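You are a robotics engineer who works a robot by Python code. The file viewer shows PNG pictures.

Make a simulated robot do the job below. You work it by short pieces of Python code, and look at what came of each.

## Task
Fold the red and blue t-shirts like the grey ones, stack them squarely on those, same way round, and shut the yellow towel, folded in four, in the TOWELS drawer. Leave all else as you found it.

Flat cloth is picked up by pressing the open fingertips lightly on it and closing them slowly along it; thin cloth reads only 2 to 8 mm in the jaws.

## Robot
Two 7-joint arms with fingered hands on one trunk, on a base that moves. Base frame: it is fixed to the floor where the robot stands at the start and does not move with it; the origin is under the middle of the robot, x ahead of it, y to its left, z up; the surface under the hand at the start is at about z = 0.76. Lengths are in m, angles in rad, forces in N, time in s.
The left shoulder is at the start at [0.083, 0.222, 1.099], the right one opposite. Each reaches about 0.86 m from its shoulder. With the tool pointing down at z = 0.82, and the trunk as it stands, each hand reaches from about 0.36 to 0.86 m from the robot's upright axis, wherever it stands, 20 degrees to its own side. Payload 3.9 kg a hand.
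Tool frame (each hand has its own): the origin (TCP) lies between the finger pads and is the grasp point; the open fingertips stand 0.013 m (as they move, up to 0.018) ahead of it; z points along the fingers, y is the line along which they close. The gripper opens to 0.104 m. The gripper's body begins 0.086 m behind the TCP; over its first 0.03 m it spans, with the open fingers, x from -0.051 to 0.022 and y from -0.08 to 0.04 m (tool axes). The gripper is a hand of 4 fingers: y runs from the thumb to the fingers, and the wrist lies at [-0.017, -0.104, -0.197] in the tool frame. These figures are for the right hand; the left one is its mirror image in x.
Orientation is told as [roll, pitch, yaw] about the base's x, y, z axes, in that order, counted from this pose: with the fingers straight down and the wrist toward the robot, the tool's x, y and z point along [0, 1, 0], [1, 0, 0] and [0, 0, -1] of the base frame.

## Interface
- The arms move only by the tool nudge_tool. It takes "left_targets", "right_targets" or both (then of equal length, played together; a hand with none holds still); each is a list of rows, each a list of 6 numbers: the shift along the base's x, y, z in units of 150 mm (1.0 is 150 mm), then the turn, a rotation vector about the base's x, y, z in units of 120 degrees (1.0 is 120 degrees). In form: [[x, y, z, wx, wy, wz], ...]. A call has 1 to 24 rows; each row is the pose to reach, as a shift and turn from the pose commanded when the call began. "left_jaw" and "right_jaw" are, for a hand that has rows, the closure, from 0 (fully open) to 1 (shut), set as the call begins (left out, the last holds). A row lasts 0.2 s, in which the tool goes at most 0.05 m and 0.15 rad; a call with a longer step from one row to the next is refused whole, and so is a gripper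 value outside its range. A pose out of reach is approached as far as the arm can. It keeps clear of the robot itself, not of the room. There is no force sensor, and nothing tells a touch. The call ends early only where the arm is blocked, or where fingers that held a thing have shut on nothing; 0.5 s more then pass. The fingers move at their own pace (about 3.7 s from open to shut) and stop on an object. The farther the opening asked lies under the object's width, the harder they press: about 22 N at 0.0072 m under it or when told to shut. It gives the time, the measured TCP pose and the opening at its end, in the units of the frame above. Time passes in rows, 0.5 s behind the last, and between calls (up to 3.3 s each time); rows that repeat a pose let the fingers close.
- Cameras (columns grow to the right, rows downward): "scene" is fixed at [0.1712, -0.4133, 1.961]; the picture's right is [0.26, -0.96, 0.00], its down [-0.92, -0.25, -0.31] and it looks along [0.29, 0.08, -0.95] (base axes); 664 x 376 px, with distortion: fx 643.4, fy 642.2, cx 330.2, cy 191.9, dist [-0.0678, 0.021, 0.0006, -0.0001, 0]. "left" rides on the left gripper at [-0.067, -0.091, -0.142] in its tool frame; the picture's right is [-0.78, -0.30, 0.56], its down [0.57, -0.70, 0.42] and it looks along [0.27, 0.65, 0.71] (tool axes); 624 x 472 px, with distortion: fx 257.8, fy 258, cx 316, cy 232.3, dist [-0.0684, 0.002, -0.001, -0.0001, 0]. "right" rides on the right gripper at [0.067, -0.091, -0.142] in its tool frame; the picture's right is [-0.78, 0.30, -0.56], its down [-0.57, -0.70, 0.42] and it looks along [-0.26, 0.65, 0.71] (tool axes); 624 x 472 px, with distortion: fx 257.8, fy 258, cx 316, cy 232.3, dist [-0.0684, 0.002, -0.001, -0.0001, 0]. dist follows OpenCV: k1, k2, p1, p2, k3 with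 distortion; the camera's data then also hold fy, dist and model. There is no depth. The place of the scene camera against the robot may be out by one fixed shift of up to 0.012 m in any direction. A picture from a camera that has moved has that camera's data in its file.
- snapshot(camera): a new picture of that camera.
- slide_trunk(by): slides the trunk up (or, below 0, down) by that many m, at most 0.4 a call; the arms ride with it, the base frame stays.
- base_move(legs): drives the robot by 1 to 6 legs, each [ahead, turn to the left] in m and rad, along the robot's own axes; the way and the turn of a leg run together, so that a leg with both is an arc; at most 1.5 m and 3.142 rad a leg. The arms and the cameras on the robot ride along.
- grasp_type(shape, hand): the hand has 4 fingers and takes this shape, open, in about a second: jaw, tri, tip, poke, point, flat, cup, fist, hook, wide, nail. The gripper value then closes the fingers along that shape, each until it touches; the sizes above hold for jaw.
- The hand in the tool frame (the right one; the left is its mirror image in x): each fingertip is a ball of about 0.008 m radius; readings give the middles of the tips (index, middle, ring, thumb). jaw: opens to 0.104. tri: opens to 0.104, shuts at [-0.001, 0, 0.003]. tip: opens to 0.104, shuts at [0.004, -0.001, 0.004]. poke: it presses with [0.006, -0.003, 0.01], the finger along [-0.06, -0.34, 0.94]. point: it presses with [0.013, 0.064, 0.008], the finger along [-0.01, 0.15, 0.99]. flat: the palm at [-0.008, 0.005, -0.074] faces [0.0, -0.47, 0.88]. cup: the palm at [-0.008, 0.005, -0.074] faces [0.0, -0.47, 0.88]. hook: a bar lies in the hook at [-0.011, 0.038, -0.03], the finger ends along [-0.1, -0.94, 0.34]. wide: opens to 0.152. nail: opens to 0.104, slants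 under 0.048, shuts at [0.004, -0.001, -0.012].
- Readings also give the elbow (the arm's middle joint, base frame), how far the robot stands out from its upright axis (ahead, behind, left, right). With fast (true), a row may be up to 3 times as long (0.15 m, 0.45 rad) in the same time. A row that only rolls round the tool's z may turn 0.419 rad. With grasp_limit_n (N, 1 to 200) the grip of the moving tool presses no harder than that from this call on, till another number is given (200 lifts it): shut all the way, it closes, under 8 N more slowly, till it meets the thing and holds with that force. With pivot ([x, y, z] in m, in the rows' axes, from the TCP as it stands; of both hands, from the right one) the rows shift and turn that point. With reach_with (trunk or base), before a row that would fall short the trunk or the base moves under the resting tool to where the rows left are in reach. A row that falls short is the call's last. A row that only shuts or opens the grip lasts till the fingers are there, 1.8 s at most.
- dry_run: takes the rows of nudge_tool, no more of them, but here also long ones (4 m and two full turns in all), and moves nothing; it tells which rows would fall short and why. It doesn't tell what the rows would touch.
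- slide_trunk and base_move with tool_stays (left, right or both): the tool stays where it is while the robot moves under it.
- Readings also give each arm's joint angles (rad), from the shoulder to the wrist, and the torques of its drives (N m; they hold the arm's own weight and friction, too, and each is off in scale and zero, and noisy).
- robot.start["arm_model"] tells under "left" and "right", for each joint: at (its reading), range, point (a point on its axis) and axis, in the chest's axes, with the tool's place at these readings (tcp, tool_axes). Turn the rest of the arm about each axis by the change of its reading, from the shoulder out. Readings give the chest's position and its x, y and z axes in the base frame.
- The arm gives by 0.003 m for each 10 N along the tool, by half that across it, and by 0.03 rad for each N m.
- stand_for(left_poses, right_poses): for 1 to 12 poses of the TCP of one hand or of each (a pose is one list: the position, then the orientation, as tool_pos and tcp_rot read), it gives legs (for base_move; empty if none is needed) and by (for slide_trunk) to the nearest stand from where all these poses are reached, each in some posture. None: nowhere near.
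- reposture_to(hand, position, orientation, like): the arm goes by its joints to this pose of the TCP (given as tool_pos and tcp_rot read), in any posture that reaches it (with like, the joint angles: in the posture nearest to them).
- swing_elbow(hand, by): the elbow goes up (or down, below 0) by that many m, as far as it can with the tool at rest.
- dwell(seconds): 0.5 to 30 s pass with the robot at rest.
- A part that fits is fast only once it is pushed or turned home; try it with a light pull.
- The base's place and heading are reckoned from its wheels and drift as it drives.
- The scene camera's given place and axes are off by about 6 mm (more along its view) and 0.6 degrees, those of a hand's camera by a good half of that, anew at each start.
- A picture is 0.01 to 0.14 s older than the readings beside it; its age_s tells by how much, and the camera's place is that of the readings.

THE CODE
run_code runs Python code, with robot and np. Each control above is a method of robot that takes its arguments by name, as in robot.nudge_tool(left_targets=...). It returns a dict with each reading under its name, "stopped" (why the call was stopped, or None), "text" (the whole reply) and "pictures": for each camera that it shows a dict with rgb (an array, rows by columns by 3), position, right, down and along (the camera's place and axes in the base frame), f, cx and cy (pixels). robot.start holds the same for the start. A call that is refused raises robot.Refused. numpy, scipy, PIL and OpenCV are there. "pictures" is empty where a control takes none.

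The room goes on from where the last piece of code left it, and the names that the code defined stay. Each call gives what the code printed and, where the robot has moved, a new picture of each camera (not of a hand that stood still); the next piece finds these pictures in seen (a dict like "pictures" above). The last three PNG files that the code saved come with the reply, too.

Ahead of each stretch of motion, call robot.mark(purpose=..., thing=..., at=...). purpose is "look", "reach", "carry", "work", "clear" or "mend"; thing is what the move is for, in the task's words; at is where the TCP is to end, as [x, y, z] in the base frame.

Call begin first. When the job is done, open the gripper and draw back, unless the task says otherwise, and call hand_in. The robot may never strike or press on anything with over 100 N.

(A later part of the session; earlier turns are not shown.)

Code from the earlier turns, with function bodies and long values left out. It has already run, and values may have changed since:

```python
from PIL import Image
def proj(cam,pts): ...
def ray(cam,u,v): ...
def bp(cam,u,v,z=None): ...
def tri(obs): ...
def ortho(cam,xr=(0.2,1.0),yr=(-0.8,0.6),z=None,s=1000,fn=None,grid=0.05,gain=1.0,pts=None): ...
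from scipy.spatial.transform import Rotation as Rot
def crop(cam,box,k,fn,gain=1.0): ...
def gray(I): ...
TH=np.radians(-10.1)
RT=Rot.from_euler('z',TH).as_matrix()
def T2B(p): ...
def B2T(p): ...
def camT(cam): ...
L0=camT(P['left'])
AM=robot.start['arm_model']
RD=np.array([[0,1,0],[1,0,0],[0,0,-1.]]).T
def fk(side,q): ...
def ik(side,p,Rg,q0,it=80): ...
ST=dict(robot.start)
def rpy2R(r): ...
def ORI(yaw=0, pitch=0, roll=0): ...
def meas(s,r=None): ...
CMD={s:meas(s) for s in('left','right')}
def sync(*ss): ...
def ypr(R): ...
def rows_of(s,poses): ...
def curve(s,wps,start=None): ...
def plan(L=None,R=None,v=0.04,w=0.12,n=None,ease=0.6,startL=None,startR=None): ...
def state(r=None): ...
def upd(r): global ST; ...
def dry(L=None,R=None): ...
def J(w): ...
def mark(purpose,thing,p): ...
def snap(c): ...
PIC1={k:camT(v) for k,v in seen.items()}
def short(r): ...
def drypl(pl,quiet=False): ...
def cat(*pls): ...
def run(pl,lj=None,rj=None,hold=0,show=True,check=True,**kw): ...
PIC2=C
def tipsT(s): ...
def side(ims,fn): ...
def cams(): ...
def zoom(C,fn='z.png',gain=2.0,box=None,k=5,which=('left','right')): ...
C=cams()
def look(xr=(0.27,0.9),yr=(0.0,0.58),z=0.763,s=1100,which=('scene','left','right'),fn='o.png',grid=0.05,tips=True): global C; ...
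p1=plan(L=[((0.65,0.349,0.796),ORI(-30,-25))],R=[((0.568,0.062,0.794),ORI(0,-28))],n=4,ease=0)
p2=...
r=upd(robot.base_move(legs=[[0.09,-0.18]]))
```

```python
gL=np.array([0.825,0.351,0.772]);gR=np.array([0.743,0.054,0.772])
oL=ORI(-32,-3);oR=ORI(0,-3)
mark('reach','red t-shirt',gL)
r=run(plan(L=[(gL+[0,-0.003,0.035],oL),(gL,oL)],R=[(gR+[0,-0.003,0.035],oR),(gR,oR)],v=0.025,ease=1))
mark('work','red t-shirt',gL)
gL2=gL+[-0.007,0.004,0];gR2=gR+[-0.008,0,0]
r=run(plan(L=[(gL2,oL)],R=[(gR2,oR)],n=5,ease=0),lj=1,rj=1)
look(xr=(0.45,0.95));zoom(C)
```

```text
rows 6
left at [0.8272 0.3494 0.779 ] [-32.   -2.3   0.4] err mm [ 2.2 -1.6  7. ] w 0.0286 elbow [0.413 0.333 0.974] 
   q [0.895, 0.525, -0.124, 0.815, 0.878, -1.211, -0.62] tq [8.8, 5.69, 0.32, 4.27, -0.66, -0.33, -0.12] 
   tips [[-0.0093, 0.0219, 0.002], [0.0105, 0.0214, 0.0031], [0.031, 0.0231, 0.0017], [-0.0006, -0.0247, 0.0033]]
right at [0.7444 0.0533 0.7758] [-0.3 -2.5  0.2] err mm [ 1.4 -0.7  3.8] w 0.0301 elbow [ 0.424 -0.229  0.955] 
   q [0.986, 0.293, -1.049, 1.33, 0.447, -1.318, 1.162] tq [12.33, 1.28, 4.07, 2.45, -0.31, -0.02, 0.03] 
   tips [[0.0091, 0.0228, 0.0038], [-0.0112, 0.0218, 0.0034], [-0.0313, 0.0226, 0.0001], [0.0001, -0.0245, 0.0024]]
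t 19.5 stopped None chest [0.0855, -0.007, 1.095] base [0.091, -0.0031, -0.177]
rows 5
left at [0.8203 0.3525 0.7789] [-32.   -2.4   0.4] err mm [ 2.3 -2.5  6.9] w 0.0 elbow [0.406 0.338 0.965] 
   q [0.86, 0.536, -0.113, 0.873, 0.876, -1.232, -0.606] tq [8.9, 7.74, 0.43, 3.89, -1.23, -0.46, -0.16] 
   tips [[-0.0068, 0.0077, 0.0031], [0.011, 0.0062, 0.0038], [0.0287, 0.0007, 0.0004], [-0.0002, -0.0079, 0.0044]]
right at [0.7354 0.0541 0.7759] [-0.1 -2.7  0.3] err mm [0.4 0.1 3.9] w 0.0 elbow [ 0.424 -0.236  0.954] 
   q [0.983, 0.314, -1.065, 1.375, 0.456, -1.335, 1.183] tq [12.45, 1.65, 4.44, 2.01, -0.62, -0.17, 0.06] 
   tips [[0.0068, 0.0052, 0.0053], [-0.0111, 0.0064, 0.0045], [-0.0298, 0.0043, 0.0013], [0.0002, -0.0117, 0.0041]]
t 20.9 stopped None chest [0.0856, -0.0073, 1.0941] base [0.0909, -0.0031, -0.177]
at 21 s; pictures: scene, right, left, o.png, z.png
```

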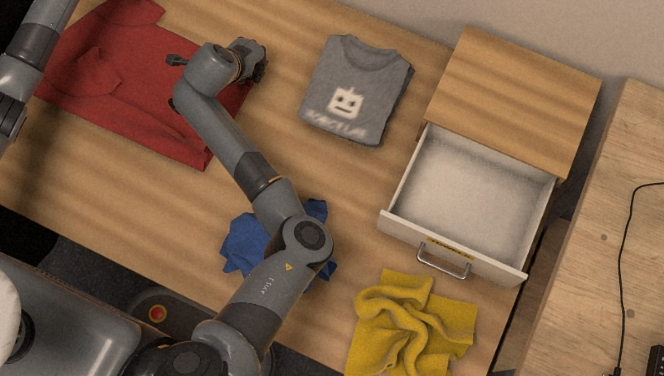

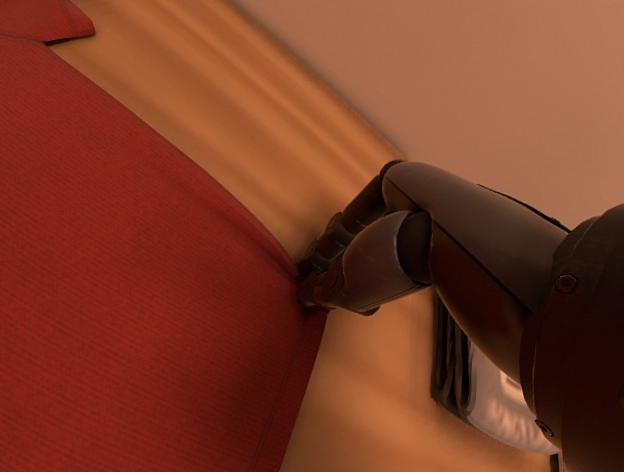

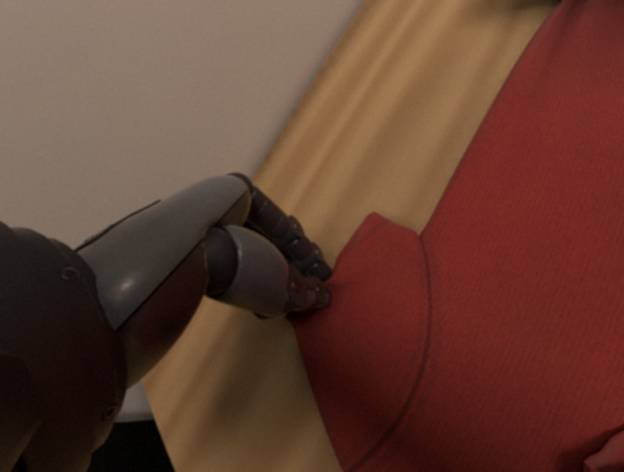

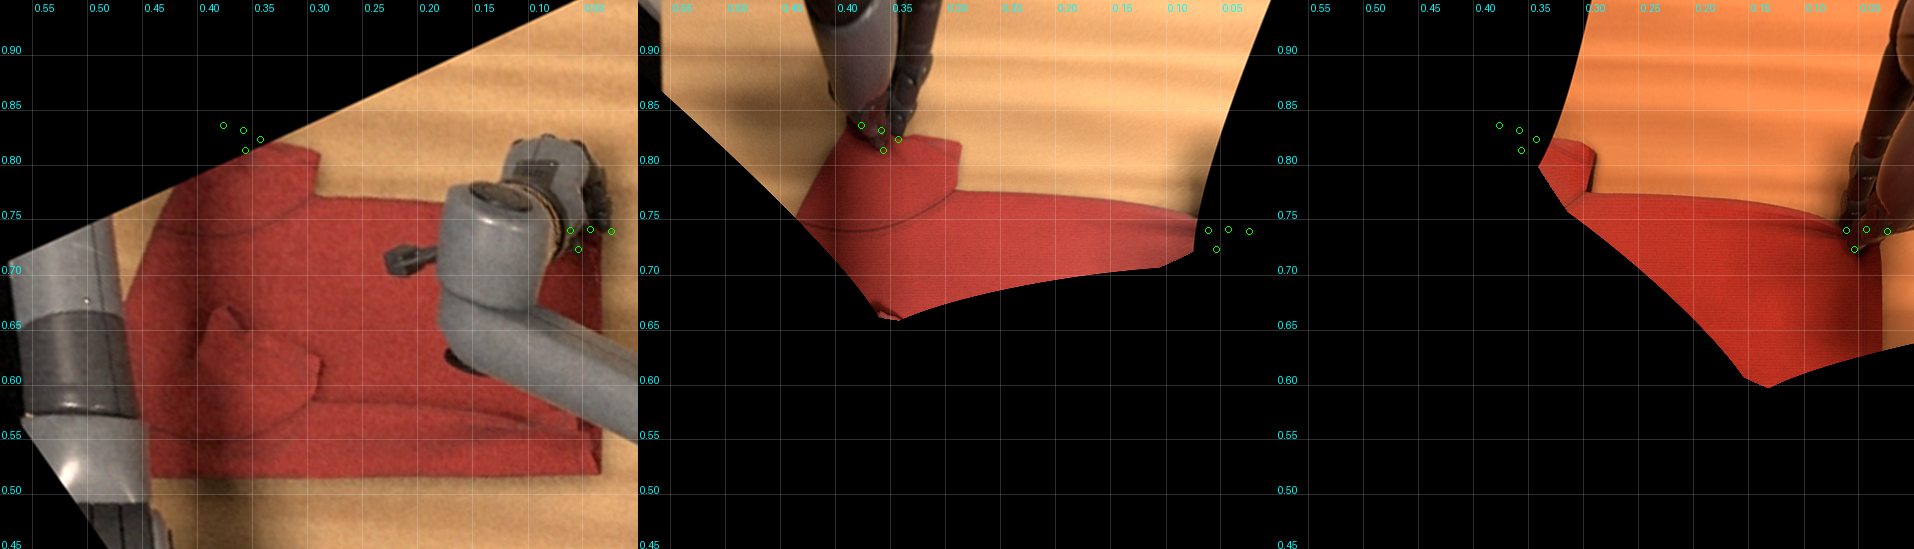

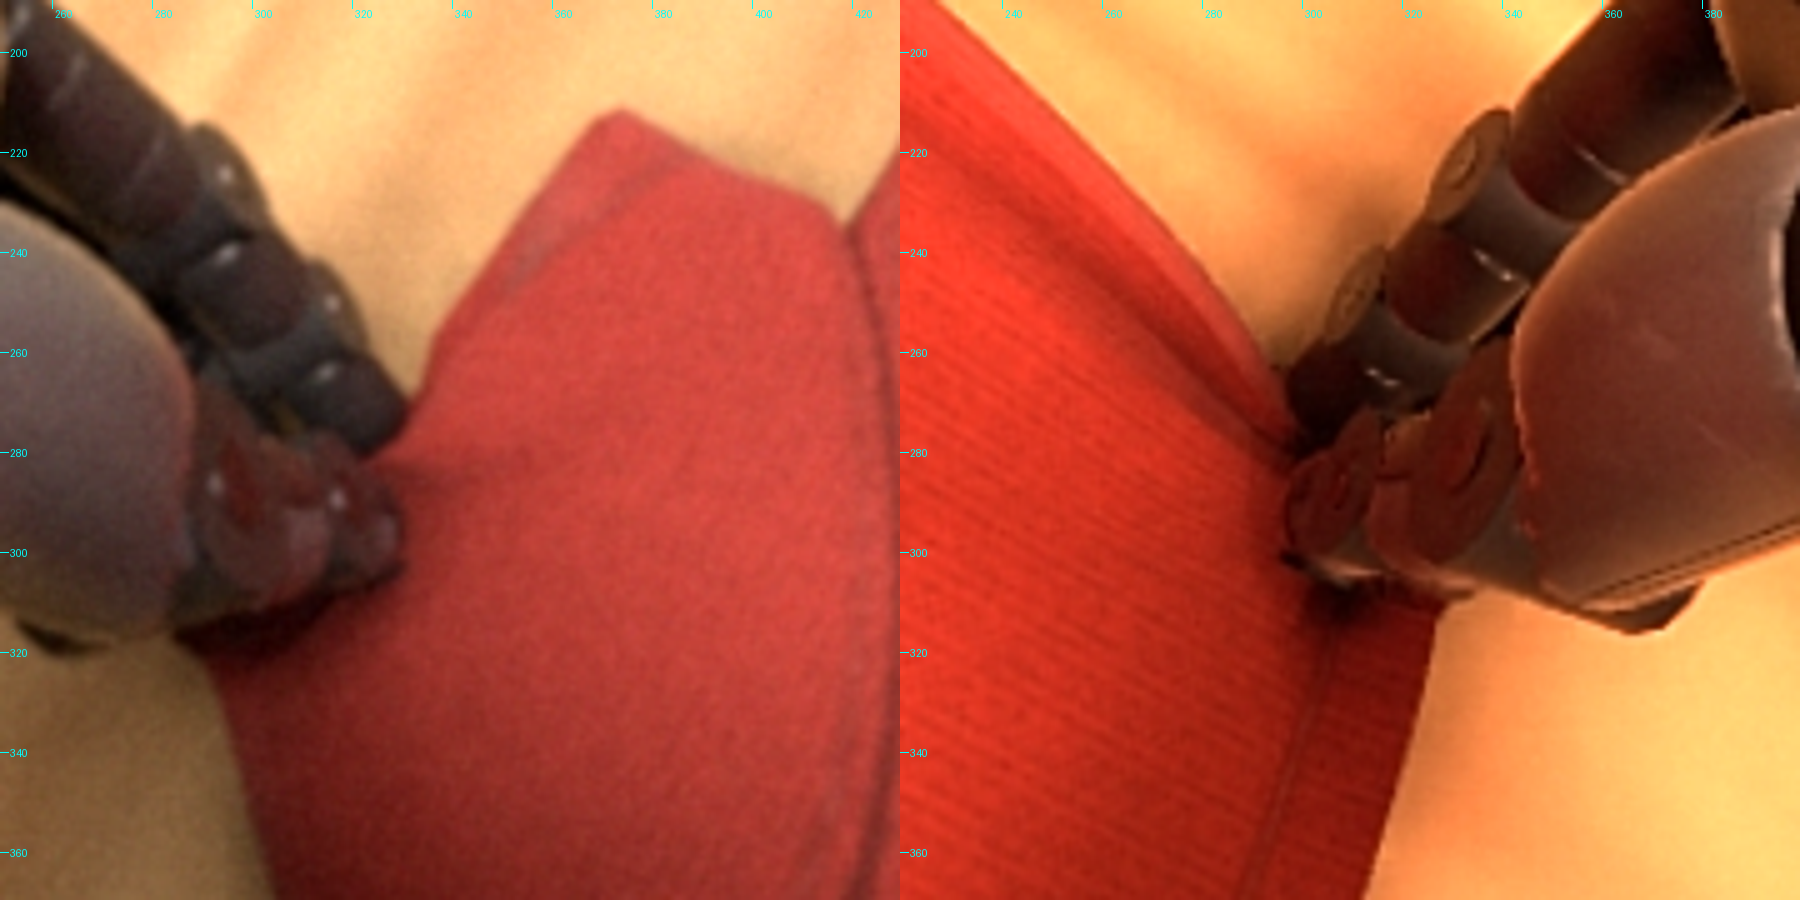

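```python
eL=(0.557,0.353,0.795);eR=(0.637,0.054,0.788)
mark('work','red t-shirt',eL)
pl=plan(L=[((0.785,0.353,0.835),ORI(-22,2)),((0.688,0.353,0.893),ORI(0,12)),((0.605,0.353,0.855),ORI(18,22)),(eL,ORI(28,30))],
        R=[((0.722,0.054,0.80),ORI(0,2)),((0.687,0.054,0.823),ORI(0,12)),((0.655,0.054,0.812),ORI(0,24)),(eR,ORI(0,35))],v=0.028)
r=run(pl)
look(xr=(0.45,0.95))
```

```text
rows 15
left at [0.5583 0.3523 0.7943] [27.9 30.1  0.1] err mm [ 1.3 -0.7 -0.7] w 0.0 elbow [0.049 0.281 0.828] 
   q [-0.452, 0.208, -0.176, 2.25, -0.66, -0.871, 0.866] tq [2.2, 1.62, 0.73, 10.37, -1.5, 0.51, -0.01] 
   tips [[-0.0063, 0.0052, 0.0044], [0.0117, 0.0065, 0.0053], [0.029, 0.0002, 0.0013], [0.0009, -0.004, 0.003]]
right at [0.6383 0.0533 0.7869] [ 0.2 34.8 -0.4] err mm [ 1.3 -0.7 -1.1] w 0.0 elbow [ 0.369 -0.3    0.904] 
   q [0.731, 0.489, -1.4, 1.799, -0.482, -1.433, 1.684] tq [11.91, -0.53, 6.52, 4.74, -1.28, -0.2, 0.09] 
   tips [[0.0062, 0.0032, 0.004], [-0.0105, 0.0053, 0.0056], [-0.0297, 0.0, -0.0003], [-0.0021, -0.0045, 0.003]]
t 24.6 stopped None chest [0.0878, -0.0071, 1.0945] base [0.091, -0.0031, -0.177]
at 25 s; pictures: scene, right, left, o.png
```

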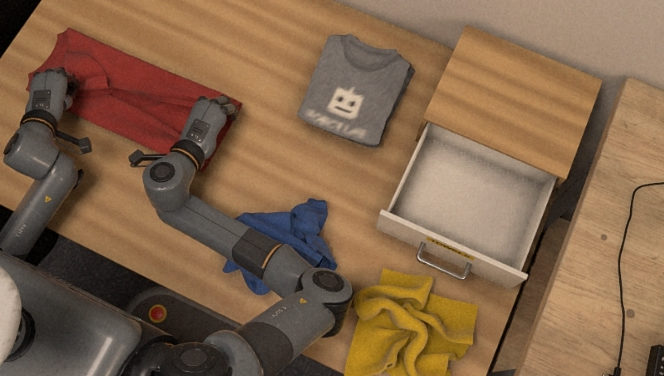

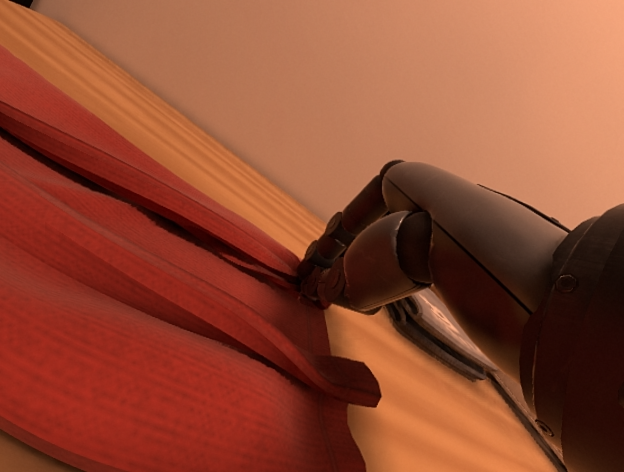

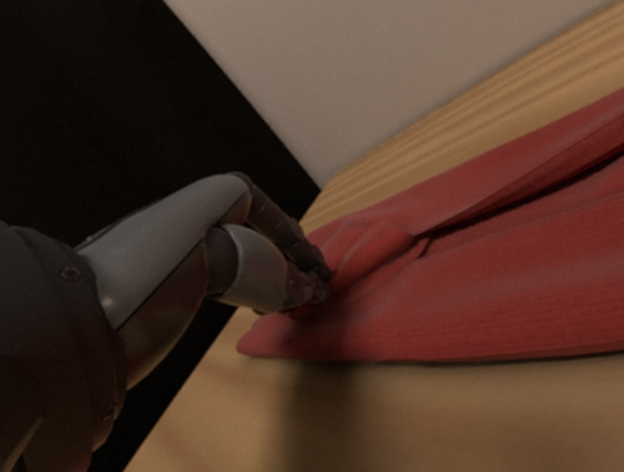

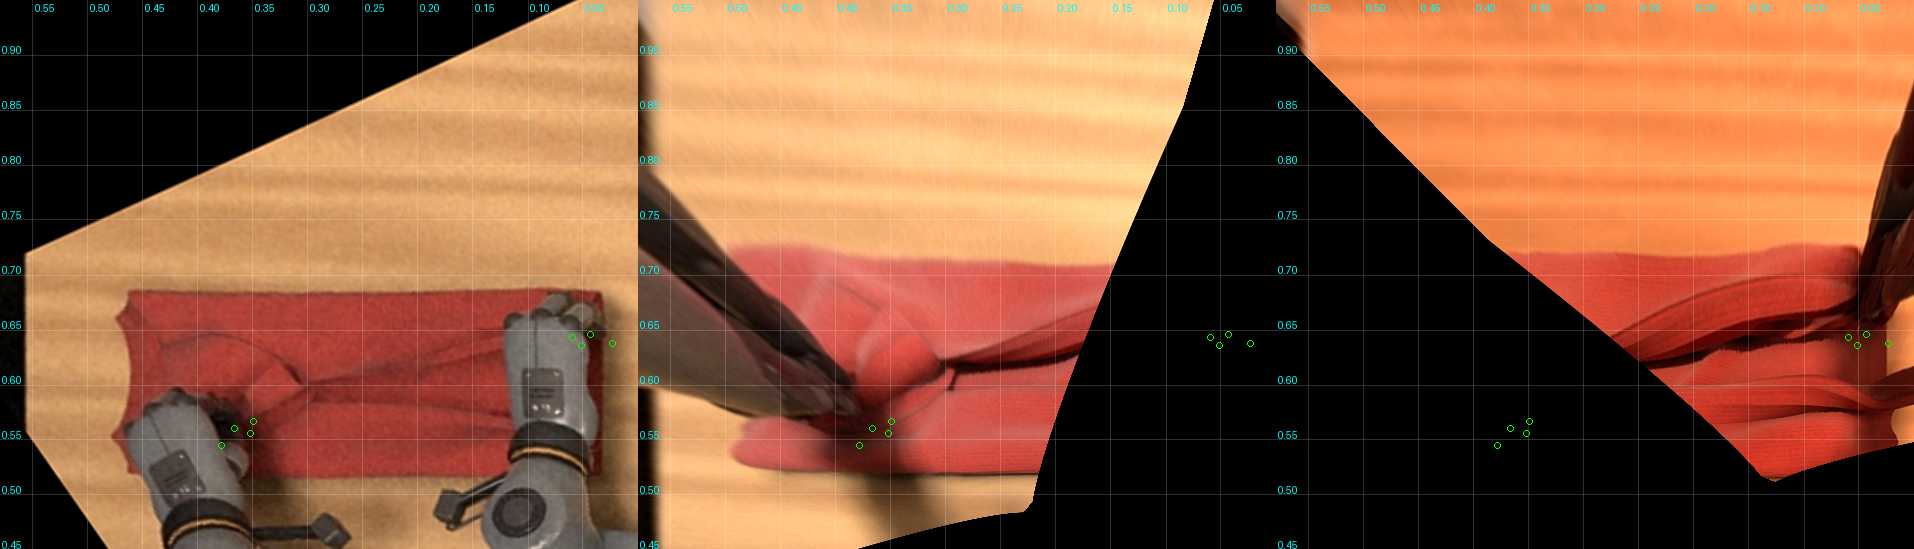

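```python
def seq(*stages):
    out=None
    for st in stages:
        st=dict(st)
        if out is not None:
            if 'left' in out: st['startL']=out['left'][-1]
            if 'right' in out: st['startR']=out['right'][-1]
        p=plan(**st);out=p if out is None else cat(out,p)
    return out
rel=dict(L=[((0.543,0.345,0.802),ORI(28,30))],R=[((0.621,0.054,0.797),ORI(0,35))],n=4,ease=0)
for yL,pL,yR,pR in[(-85,10,80,10),(-80,5,75,15),(-75,0,70,18),(-70,0,70,22)]:
    sL=np.array([0.666,0.448,0.777]);sR=np.array([0.536,0.448,0.777])
    go=dict(L=[((0.535,0.35,0.83),ORI(18,22)),((0.63,0.42,0.87),ORI(-35,8)),(sL+[0,0,0.04],ORI(yL,pL))],R=[((0.595,0.07,0.825),ORI(8,28)),((0.545,0.25,0.865),ORI(45,20)),(sR+[0,0,0.04],ORI(yR,pR))])
    dn=dict(L=[(sL,ORI(yL,pL))],R=[(sR,ORI(yR,pR))],n=2)
    fo=dict(L=[((0.666,0.39,0.84),ORI(yL,0)),((0.666,0.25,0.88),ORI(-90,-12)),((0.666,0.12,0.85),ORI(-90,-25)),((0.666,0.053,0.80),ORI(-90,-32))],R=[((0.536,0.39,0.84),ORI(yR,pR+3)),((0.536,0.25,0.88),ORI(85,25)),((0.536,0.12,0.85),ORI(90,32)),((0.536,0.053,0.80),ORI(90,35))])
    print(yL,pL,yR,pR,drypl(seq(rel,go,dn)),drypl(seq(rel,go,dn,fo)))
```

```text
DRY(24 rows): right hand would fall short: row 21, 22, 23, 24 (row 21: the arm would meet the robot's body; short by 0.01 m and 0.035 rad; no clear posture reaches the last pose from here; with reach_with the robot looks for a place from which the rows are in reach)
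DRY(24 rows): right hand would fall short: row 15, 16, 17 (row 15: the arm would meet the robot's body; short by 0.028 m and 0.087 rad; another posture of the arm reaches the last pose; with reach_with the robot looks for a place from which the rows are in reach)
-85 10 80 10 False False
DRY(24 rows): right hand would fall short: row 22, 23, 24 (row 22: the arm would meet the robot's body; short by 0.016 m and 0.035 rad; no clear posture reaches the last pose from here; it does with the base 0.1 m ahead and 0.0 to the left and the trunk moved by -0.15; with reach_with the robot looks for a place from which the rows are in reach)
DRY(24 rows): right hand would fall short: row 15, 16, 17 (row 15: the arm would meet the robot's body; short by 0.027 m and 0.035 rad; another posture of the arm reaches the last pose; with reach_with the robot looks for a place from which the rows are in reach)
-80 5 75 15 False False
DRY(24 rows): right hand would fall short: row 22, 23, 24 (row 22: the arm would meet the robot's body; short by 0.009 m and 0.017 rad; the last pose is in reach with the trunk moved by -0.15 m; with reach_with the robot looks for a place from which the rows are in reach)
DRY(24 rows): right hand would fall short: row 15, 16 (row 15: the arm would meet the robot's body; short by 0.018 m and 0.017 rad; another posture of the arm reaches the last pose; with reach_with the robot looks for a place from which the rows are in reach)
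-75 0 70 18 False False
DRY(24 rows): right hand would fall short: row 22, 23, 24 (row 22: the arm would meet the robot's body; short by 0.003 m and 0.0 rad; the last pose is in reach with the trunk moved by -0.1 m; with reach_with the robot looks for a place from which the rows are in reach)
DRY(24 rows): right hand would fall short: row 15, 16 (row 15: the arm would meet the robot's body; short by 0.009 m and 0.017 rad; another posture of the arm reaches the last pose; with reach_with the robot looks for a place from which the rows are in reach)
-70 0 70 22 False False
at 25 s; pictures: scene
```

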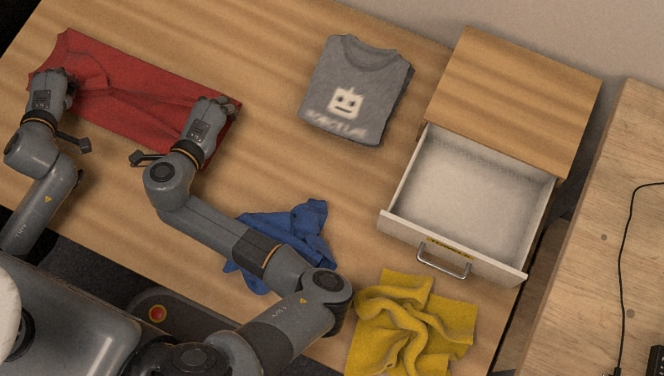

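```python
def pose6(p,R): return [float(x) for x in np.r_[T2B(p),Rot.from_matrix(RT@R@RD.T).as_euler('xyz')]]
for yL in(-60,-75):
    Lp=[((0.666,0.448,0.777),ORI(yL,6)),((0.666,0.25,0.88),ORI(-85,-10)),((0.666,0.053,0.80),ORI(-90,-30))]
    Rp=[((0.536,0.448,0.777),ORI(90,-4)),((0.536,0.25,0.88),ORI(90,15)),((0.536,0.053,0.80),ORI(90,35))]
    r=robot.stand_for(left_poses=[pose6(*x) for x in Lp],right_poses=[pose6(*x) for x in Rp]);print(r['text'] if r else r)
def reach(side_,p,R,base=(0.09,0.013,0),dz=0,q0=None,n=12):
    Rb=Rot.from_euler('z',base[2],degrees=True).as_matrix();o=np.array([base[0],base[1],1.095+dz])
    rs=np.random.RandomState(0);best=None;rg=np.array(AM[side_]['range'])
    for i in range(n):
        q=np.array(ST[side_+'_joint angles'] if q0 is None else q0)+(rs.randn(7)*0.5 if i else 0)
        q,e,pts=ik(side_,Rb.T@(np.array(p)-o),Rb.T@R,np.clip(q,rg[:,0],rg[:,1]))
        if best is None or e<best[1]:best=(q,e,pts@Rb.T+o)
        if e<1e-3:break
    return best
for h in(10,15,20,25):
    print(h,[ (np.round(x[1]*1000),np.round(x[0][3],2)) for x in [reach('left',(0.666,0.448,0.777),ORI(y,6),(0.09,0.013,h)) for y in(-50,-60,-75)]+[reach('right',(0.536,0.448,0.777),ORI(y,-4),(0.09,0.013,h)) for y in(70,90)]])
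```

```text
legs: [[0.0, 0.464], [0.1677, 0.0], [0.0, -0.202]]
by: 0.0
legs: [[0.0, 0.464], [0.1677, 0.0], [0.0, -0.202]]
by: 0.0
10 [(np.float64(0.0), np.float64(1.29)), (np.float64(0.0), np.float64(1.14)), (np.float64(0.0), np.float64(0.84)), (np.float64(0.0), np.float64(0.64)), (np.float64(8.0), np.float64(0.52))]
15 [(np.float64(0.0), np.float64(1.19)), (np.float64(0.0), np.float64(1.01)), (np.float64(0.0), np.float64(0.58)), (np.float64(0.0), np.float64(0.9)), (np.float64(0.0), np.float64(0.72))]
20 [(np.float64(0.0), np.float64(1.06)), (np.float64(0.0), np.float64(0.84)), (np.float64(11.0), np.float64(0.13)), (np.float64(0.0), np.float64(1.07)), (np.float64(0.0), np.float64(0.97))]
25 [(np.float64(0.0), np.float64(0.89)), (np.float64(0.0), np.float64(0.49)), (np.float64(25.0), np.float64(0.62)), (np.float64(0.0), np.float64(1.22)), (np.float64(0.0), np.float64(1.14))]
at 25 s; pictures: scene
```

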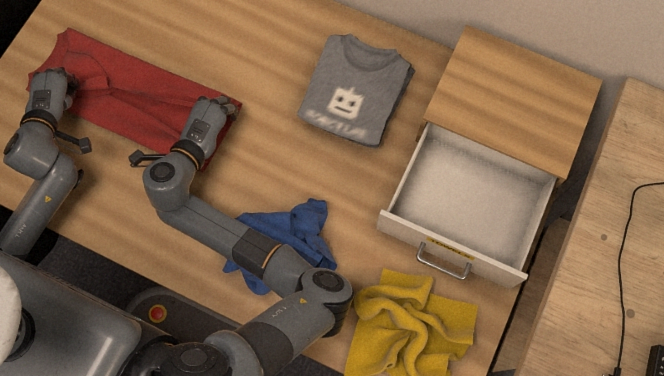

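```python
def basepos(): 
    x,y,h=ST['robot x, y, heading'];p=B2T([x,y,0]);return p,np.degrees(h-TH)
def turned(pose,deg,dz=0):
    c,_=basepos();Q=Rot.from_euler('z',deg,degrees=True).as_matrix()
    return (Q@(np.array(pose[0])-c)+c+[0,0,dz],Q@pose[1])
def unturn(pl,deg,dz=0): return {s:[turned(x,-deg,-dz) for x in v] for s,v in pl.items()}
up=dict(L=[((0.54,0.335,0.83),ORI(15,22)),((0.62,0.27,0.87),ORI(-25,8))],R=[((0.605,0.056,0.825),ORI(8,28)),((0.61,0.06,0.87),ORI(35,12))],v=0.035)
p0=seq(rel,up)
H=20
for yL,yR in[(-60,85),(-70,85)]:
    sL=np.array([0.664,0.448,0.777]);sR=np.array([0.537,0.448,0.777])
    go=dict(L=[(sL+[0,0,0.045],ORI(yL,6))],R=[(sR+[0,0,0.045],ORI(yR,-4))],startL=turned(p0['left'][-1],H),startR=turned(p0['right'][-1],H))
    dn=dict(L=[(sL,ORI(yL,6))],R=[(sR,ORI(yR,-4))],n=2)
    fo=dict(L=[((0.664,0.39,0.84),ORI(yL,0)),((0.664,0.25,0.88),ORI(yL,-12)),((0.664,0.12,0.85),ORI(yL,-25)),((0.664,0.053,0.80),ORI(yL,-32))],R=[((0.537,0.39,0.84),ORI(yR,5)),((0.537,0.25,0.88),ORI(yR,18)),((0.537,0.12,0.85),ORI(yR,30)),((0.537,0.053,0.80),ORI(yR,35))])
    print(yL,yR,drypl(cat(p0,unturn(seq(go,dn),H))),drypl(cat(p0,unturn(seq(go,dn,fo),H))))
```

```text
-60 85 True True
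-70 85 True True
at 25 s; pictures: scene
```

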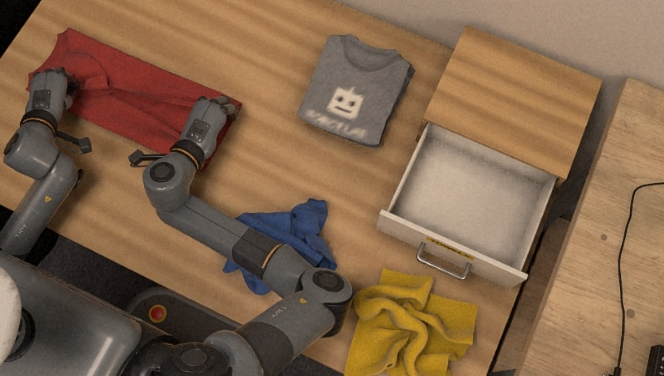

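```python
mark('clear','red t-shirt',(0.62,0.27,0.87))
r=run(p0,lj=J(0.032),rj=J(0.032))
mark('reach','red t-shirt',turned(CMD['left'],20)[0])
r=upd(robot.base_move(legs=[[0.0,float(np.radians(20))]]));sync();state()
look(xr=(0.42,0.8))
```

```text
rows 14
left at [0.6212 0.269  0.8695] [-25.1   7.9   0.2] err mm [ 1.2 -1.  -0.5] w 0.0323 elbow [0.207 0.451 0.911] 
   q [0.072, 0.873, -0.054, 2.257, 0.871, -1.241, 0.176] tq [6.2, 7.38, 5.65, 6.33, -1.02, 0.69, -0.04] 
   tips [[-0.009, 0.0236, 0.0037], [0.0108, 0.023, 0.0047], [0.0321, 0.0236, 0.0002], [0.0004, -0.0235, 0.0027]]
right at [0.6111 0.059  0.869 ] [34.9 11.9  0.3] err mm [ 1.1 -1.  -1. ] w 0.0319 elbow [ 0.395 -0.367  0.998] 
   q [0.942, 0.808, -1.166, 2.162, 0.469, -1.086, 1.028] tq [12.61, 1.74, 7.95, 2.5, -1.43, 0.4, 0.19] 
   tips [[0.0098, 0.024, 0.0038], [-0.0115, 0.0241, 0.0039], [-0.0321, 0.0238, 0.0003], [0.0003, -0.0242, 0.0025]]
t 27.9 stopped None chest [0.088, -0.007, 1.0955] base [0.091, -0.0031, -0.177]
left at [0.5024 0.4345 0.8689] [-5.3  8.   0.2] err mm [0. 0. 0.] w 0.0323 elbow [0.05  0.465 0.91 ] 
   q [0.072, 0.871, -0.056, 2.257, 0.867, -1.237, 0.178] tq [6.5, 7.64, 5.38, 6.09, -1.02, 0.67, 0.03] 
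   tips [[-0.009, 0.0236, 0.0037], [0.0108, 0.023, 0.0047], [0.0321, 0.0236, 0.0002], [0.0004, -0.0235, 0.0027]]
right at [0.5633 0.2335 0.8693] [54.7 11.9  0.1] err mm [0. 0. 0.] w 0.0319 elbow [ 0.505 -0.24   0.998] 
   q [0.942, 0.806, -1.166, 2.162, 0.468, -1.089, 1.028] tq [13.07, 2.22, 8.19, 2.26, -1.34, 0.36, 0.15] 
   tips [[0.0098, 0.024, 0.0038], [-0.0115, 0.0241, 0.0039], [-0.0321, 0.0238, 0.0003], [0.0003, -0.0242, 0.0025]]
t 29.7 stopped None chest [0.0883, -0.0062, 1.0953] base [0.0925, -0.0026, 0.166]
at 30 s; pictures: scene, right, left, o.png
```

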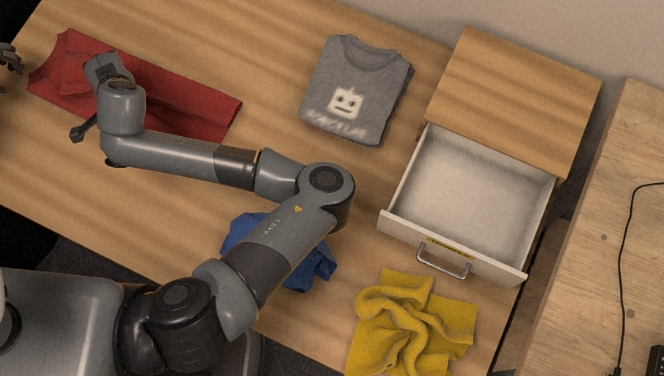

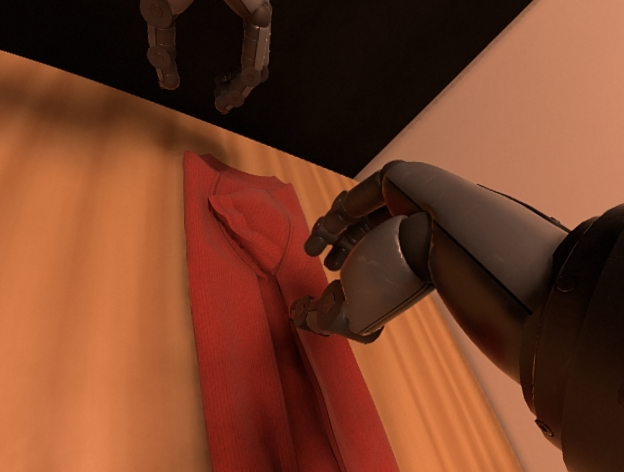

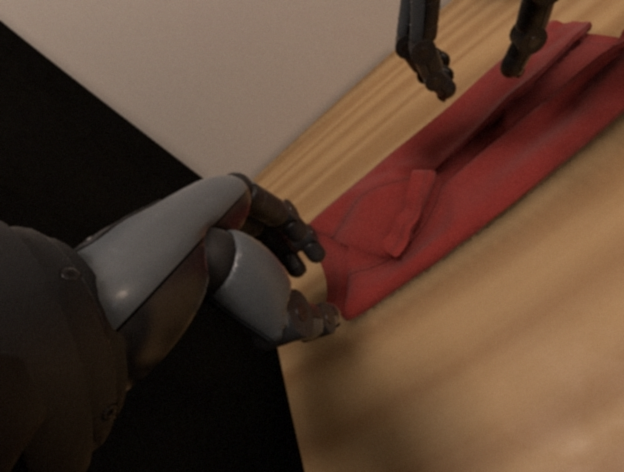

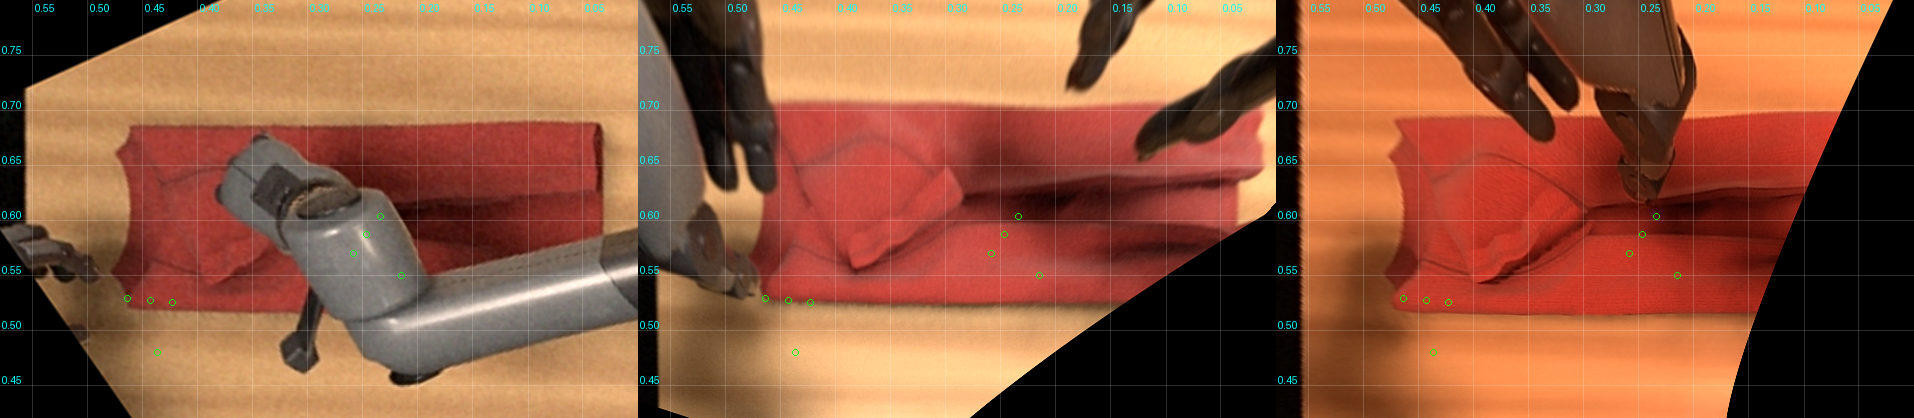

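```python
sL=np.array([0.665,0.445,0.775]);sR=np.array([0.538,0.447,0.775]);oL=ORI(-70,6);oR=ORI(85,-5)
mark('reach','red t-shirt',sL)
pl=seq(dict(L=[((0.62,0.445,0.865),ORI(-50,7)),(sL+[0,0,0.04],oL)],R=[((0.548,0.35,0.86),ORI(72,3)),(sR+[0,0,0.04],oR)]),dict(L=[(sL,oL)],R=[(sR,oR)],n=3))
r=run(pl)
C=cams();zoom(C)
```

```text
STOPPED stopped in row 8 (left hand): the arm was blocked; the commanded pose is now the measured one []
left at [0.5977 0.4421 0.8657] [-40.3   7.2   0. ] err mm [-67.3  -2.9  90.7] w 0.0323 elbow [0.183 0.467 0.936] 
   q [0.552, 0.752, -0.152, 1.658, 1.342, -1.407, -0.604] tq [10.66, 8.11, 5.42, 6.87, -0.16, 0.56, 0.1] 
   tips [[-0.009, 0.0236, 0.0037], [0.0106, 0.0236, 0.0045], [0.0321, 0.0236, 0.0002], [0.0004, -0.0235, 0.0027]]
right at [0.5531 0.3173 0.8625] [68.2  4.7 -0. ] err mm [  15.1 -129.7   87.5] w 0.0319 elbow [ 0.523 -0.151  1.019] 
   q [1.152, 0.56, -1.203, 1.854, 0.798, -1.033, 0.74] tq [14.48, 2.0, 9.25, 2.0, -1.33, 0.68, 0.17] 
   tips [[0.0098, 0.024, 0.0038], [-0.0115, 0.0241, 0.0039], [-0.0321, 0.0238, 0.0003], [0.0003, -0.0242, 0.0025]]
t 32.0 stopped stopped in row 8 (left hand): the arm was blocked; the commanded pose is now the measured one chest [0.0897, -0.007, 1.0951] base [0.0925, -0.0026, 0.166]
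Traceback (most recent call last):
  File "code27", line 5, in <module>
    r=run(pl)
  File "code8", line 24, in run
    print('STOPPED',r['stopped'],short(r));state();sync(*pl.keys());raise RuntimeError('call ended early')
                                                                    ^^^^^^^^^^^^^^^^^^^^^^^^^^^^^^^^^^^^^^
RuntimeError: call ended early
at 32 s; pictures: scene, right, left
```

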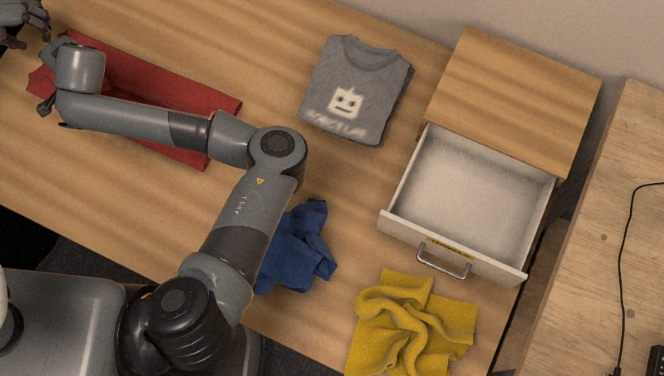

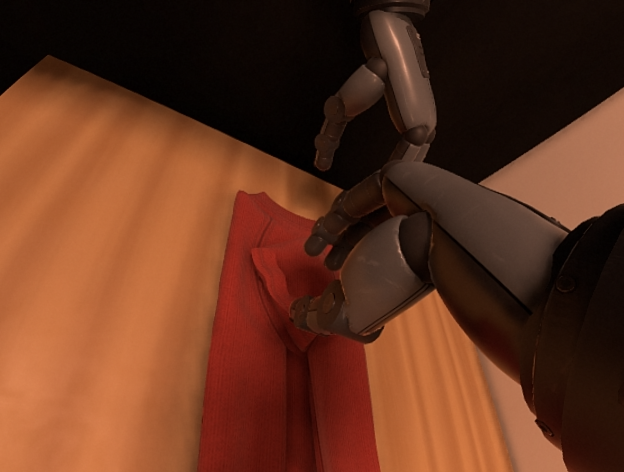

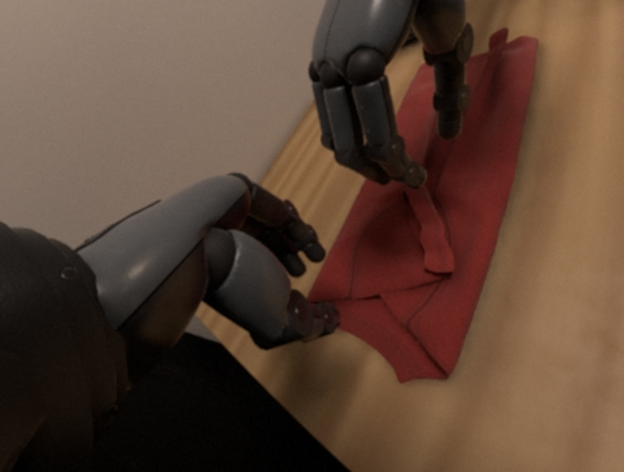

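```python
print(ST['text'])
C=cams()
def gam(cam,g=0.4,k=1.5): 
    I=Image.fromarray((255*(cam['rgb']/255.)**g).astype(np.uint8));return I.resize((int(I.width*k),int(I.height*k)),Image.BICUBIC)
side([gam(C['left']),gam(C['right'])],'z.png')
side([gam(PIC2['left']),gam(PIC1['left'])],'z2.png')
gam(C['scene'],0.45,2.5).save('z3.png')
for nm,cam,uvs in(('R now',C['right'],[(485,180),(620,93)]),('L pic2',PIC2['left'],[(283,55),(243,1)]),('L0',L0,[(3,137),(130,208)]),('L1',PIC1['left'],[(3,100),(160,190)])):
    for u,v in uvs:
        d=ray(cam,u,v);o=cam['position'];print(nm,np.round(o,3),np.round(d,3),'az',np.round(np.degrees(np.arctan2(d[1],d[0])),1),'at a=1:',np.round(o+d*(1.0-o[0])/d[0],3))
```

```text
clock: 32.0
left_tool_pos: [0.666, 0.3304, 0.8657]
left_tcp_rot: [0.0, -0.126, -0.88]
left_width: 0.0323
left_shape: jaw
left_fingertips: [[-0.009, 0.0236, 0.0037], [0.0106, 0.0236, 0.0045], [0.0321, 0.0236, 0.0002], [0.0004, -0.0235, 0.0027]]
left_joint angles: [0.552, 0.752, -0.152, 1.658, 1.342, -1.407, -0.604]
left_joint torques: [10.66, 8.11, 5.42, 6.87, -0.16, 0.56, 0.1]
left_elbow: [0.2621, 0.4279, 0.9361]
right_tool_pos: [0.6002, 0.2154, 0.8625]
right_tcp_rot: [0.0, -0.082, 1.014]
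right_width: 0.0319
right_shape: jaw
right_fingertips: [[0.0098, 0.024, 0.0038], [-0.0115, 0.0241, 0.0039], [-0.0321, 0.0238, 0.0003], [0.0003, -0.0242, 0.0025]]
right_joint angles: [1.152, 0.56, -1.203, 1.854, 0.798, -1.033, 0.74]
right_joint torques: [14.48, 2.0, 9.25, 2.0, -1.33, 0.68, 0.17]
right_elbow: [0.488, -0.2401, 1.019]
left joints allow a turn about the tool's z of: [2.443, -1.92]
right joints allow a turn about the tool's z of: [2.618, -2.094]
trunk travel left (down, up): [-0.548, 0.392]
robot x, y, heading: [0.0925, -0.0026, 0.166]
stands out: [0.69, 0.24, 0.48, 0.35]
chest position: [0.0897, -0.007, 1.0951]
chest axes: [[0.9861, 0.1662, -0.0013], [-0.1662, 0.9861, 0.0003], [0.0014, -0.0001, 1.0]]
stopped in row 8 (left hand): the arm was blocked; the commanded pose is now the measured one
R now [0.453 0.248 0.996] [ 0.814  0.565 -0.134] az 34.7 at a=1: [1.    0.627 0.906]
R now [0.453 0.248 0.996] [0.798 0.551 0.245] az 34.6 at a=1: [1.    0.626 1.164]
L pic2 [0.355 0.253 0.942] [ 0.831  0.483 -0.275] az 30.2 at a=1: [1.    0.628 0.729]
L pic2 [0.355 0.253 0.942] [ 0.861  0.499 -0.099] az 30.1 at a=1: [1.    0.626 0.868]
L0 [ 0.445 -0.023  1.092] [0.642 0.753 0.147] az 49.6 at a=1: [1.    0.629 1.219]
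L0 [ 0.445 -0.023  1.092] [ 0.625  0.755 -0.197] az 50.4 at a=1: [1.    0.648 0.917]
L1 [0.431 0.021 1.089] [0.662 0.725 0.189] az 47.6 at a=1: [1.    0.644 1.252]
L1 [0.431 0.021 1.089] [ 0.658  0.712 -0.243] az 47.2 at a=1: [1.    0.637 0.879]
at 32 s; pictures: z.png, z2.png, z3.png
```

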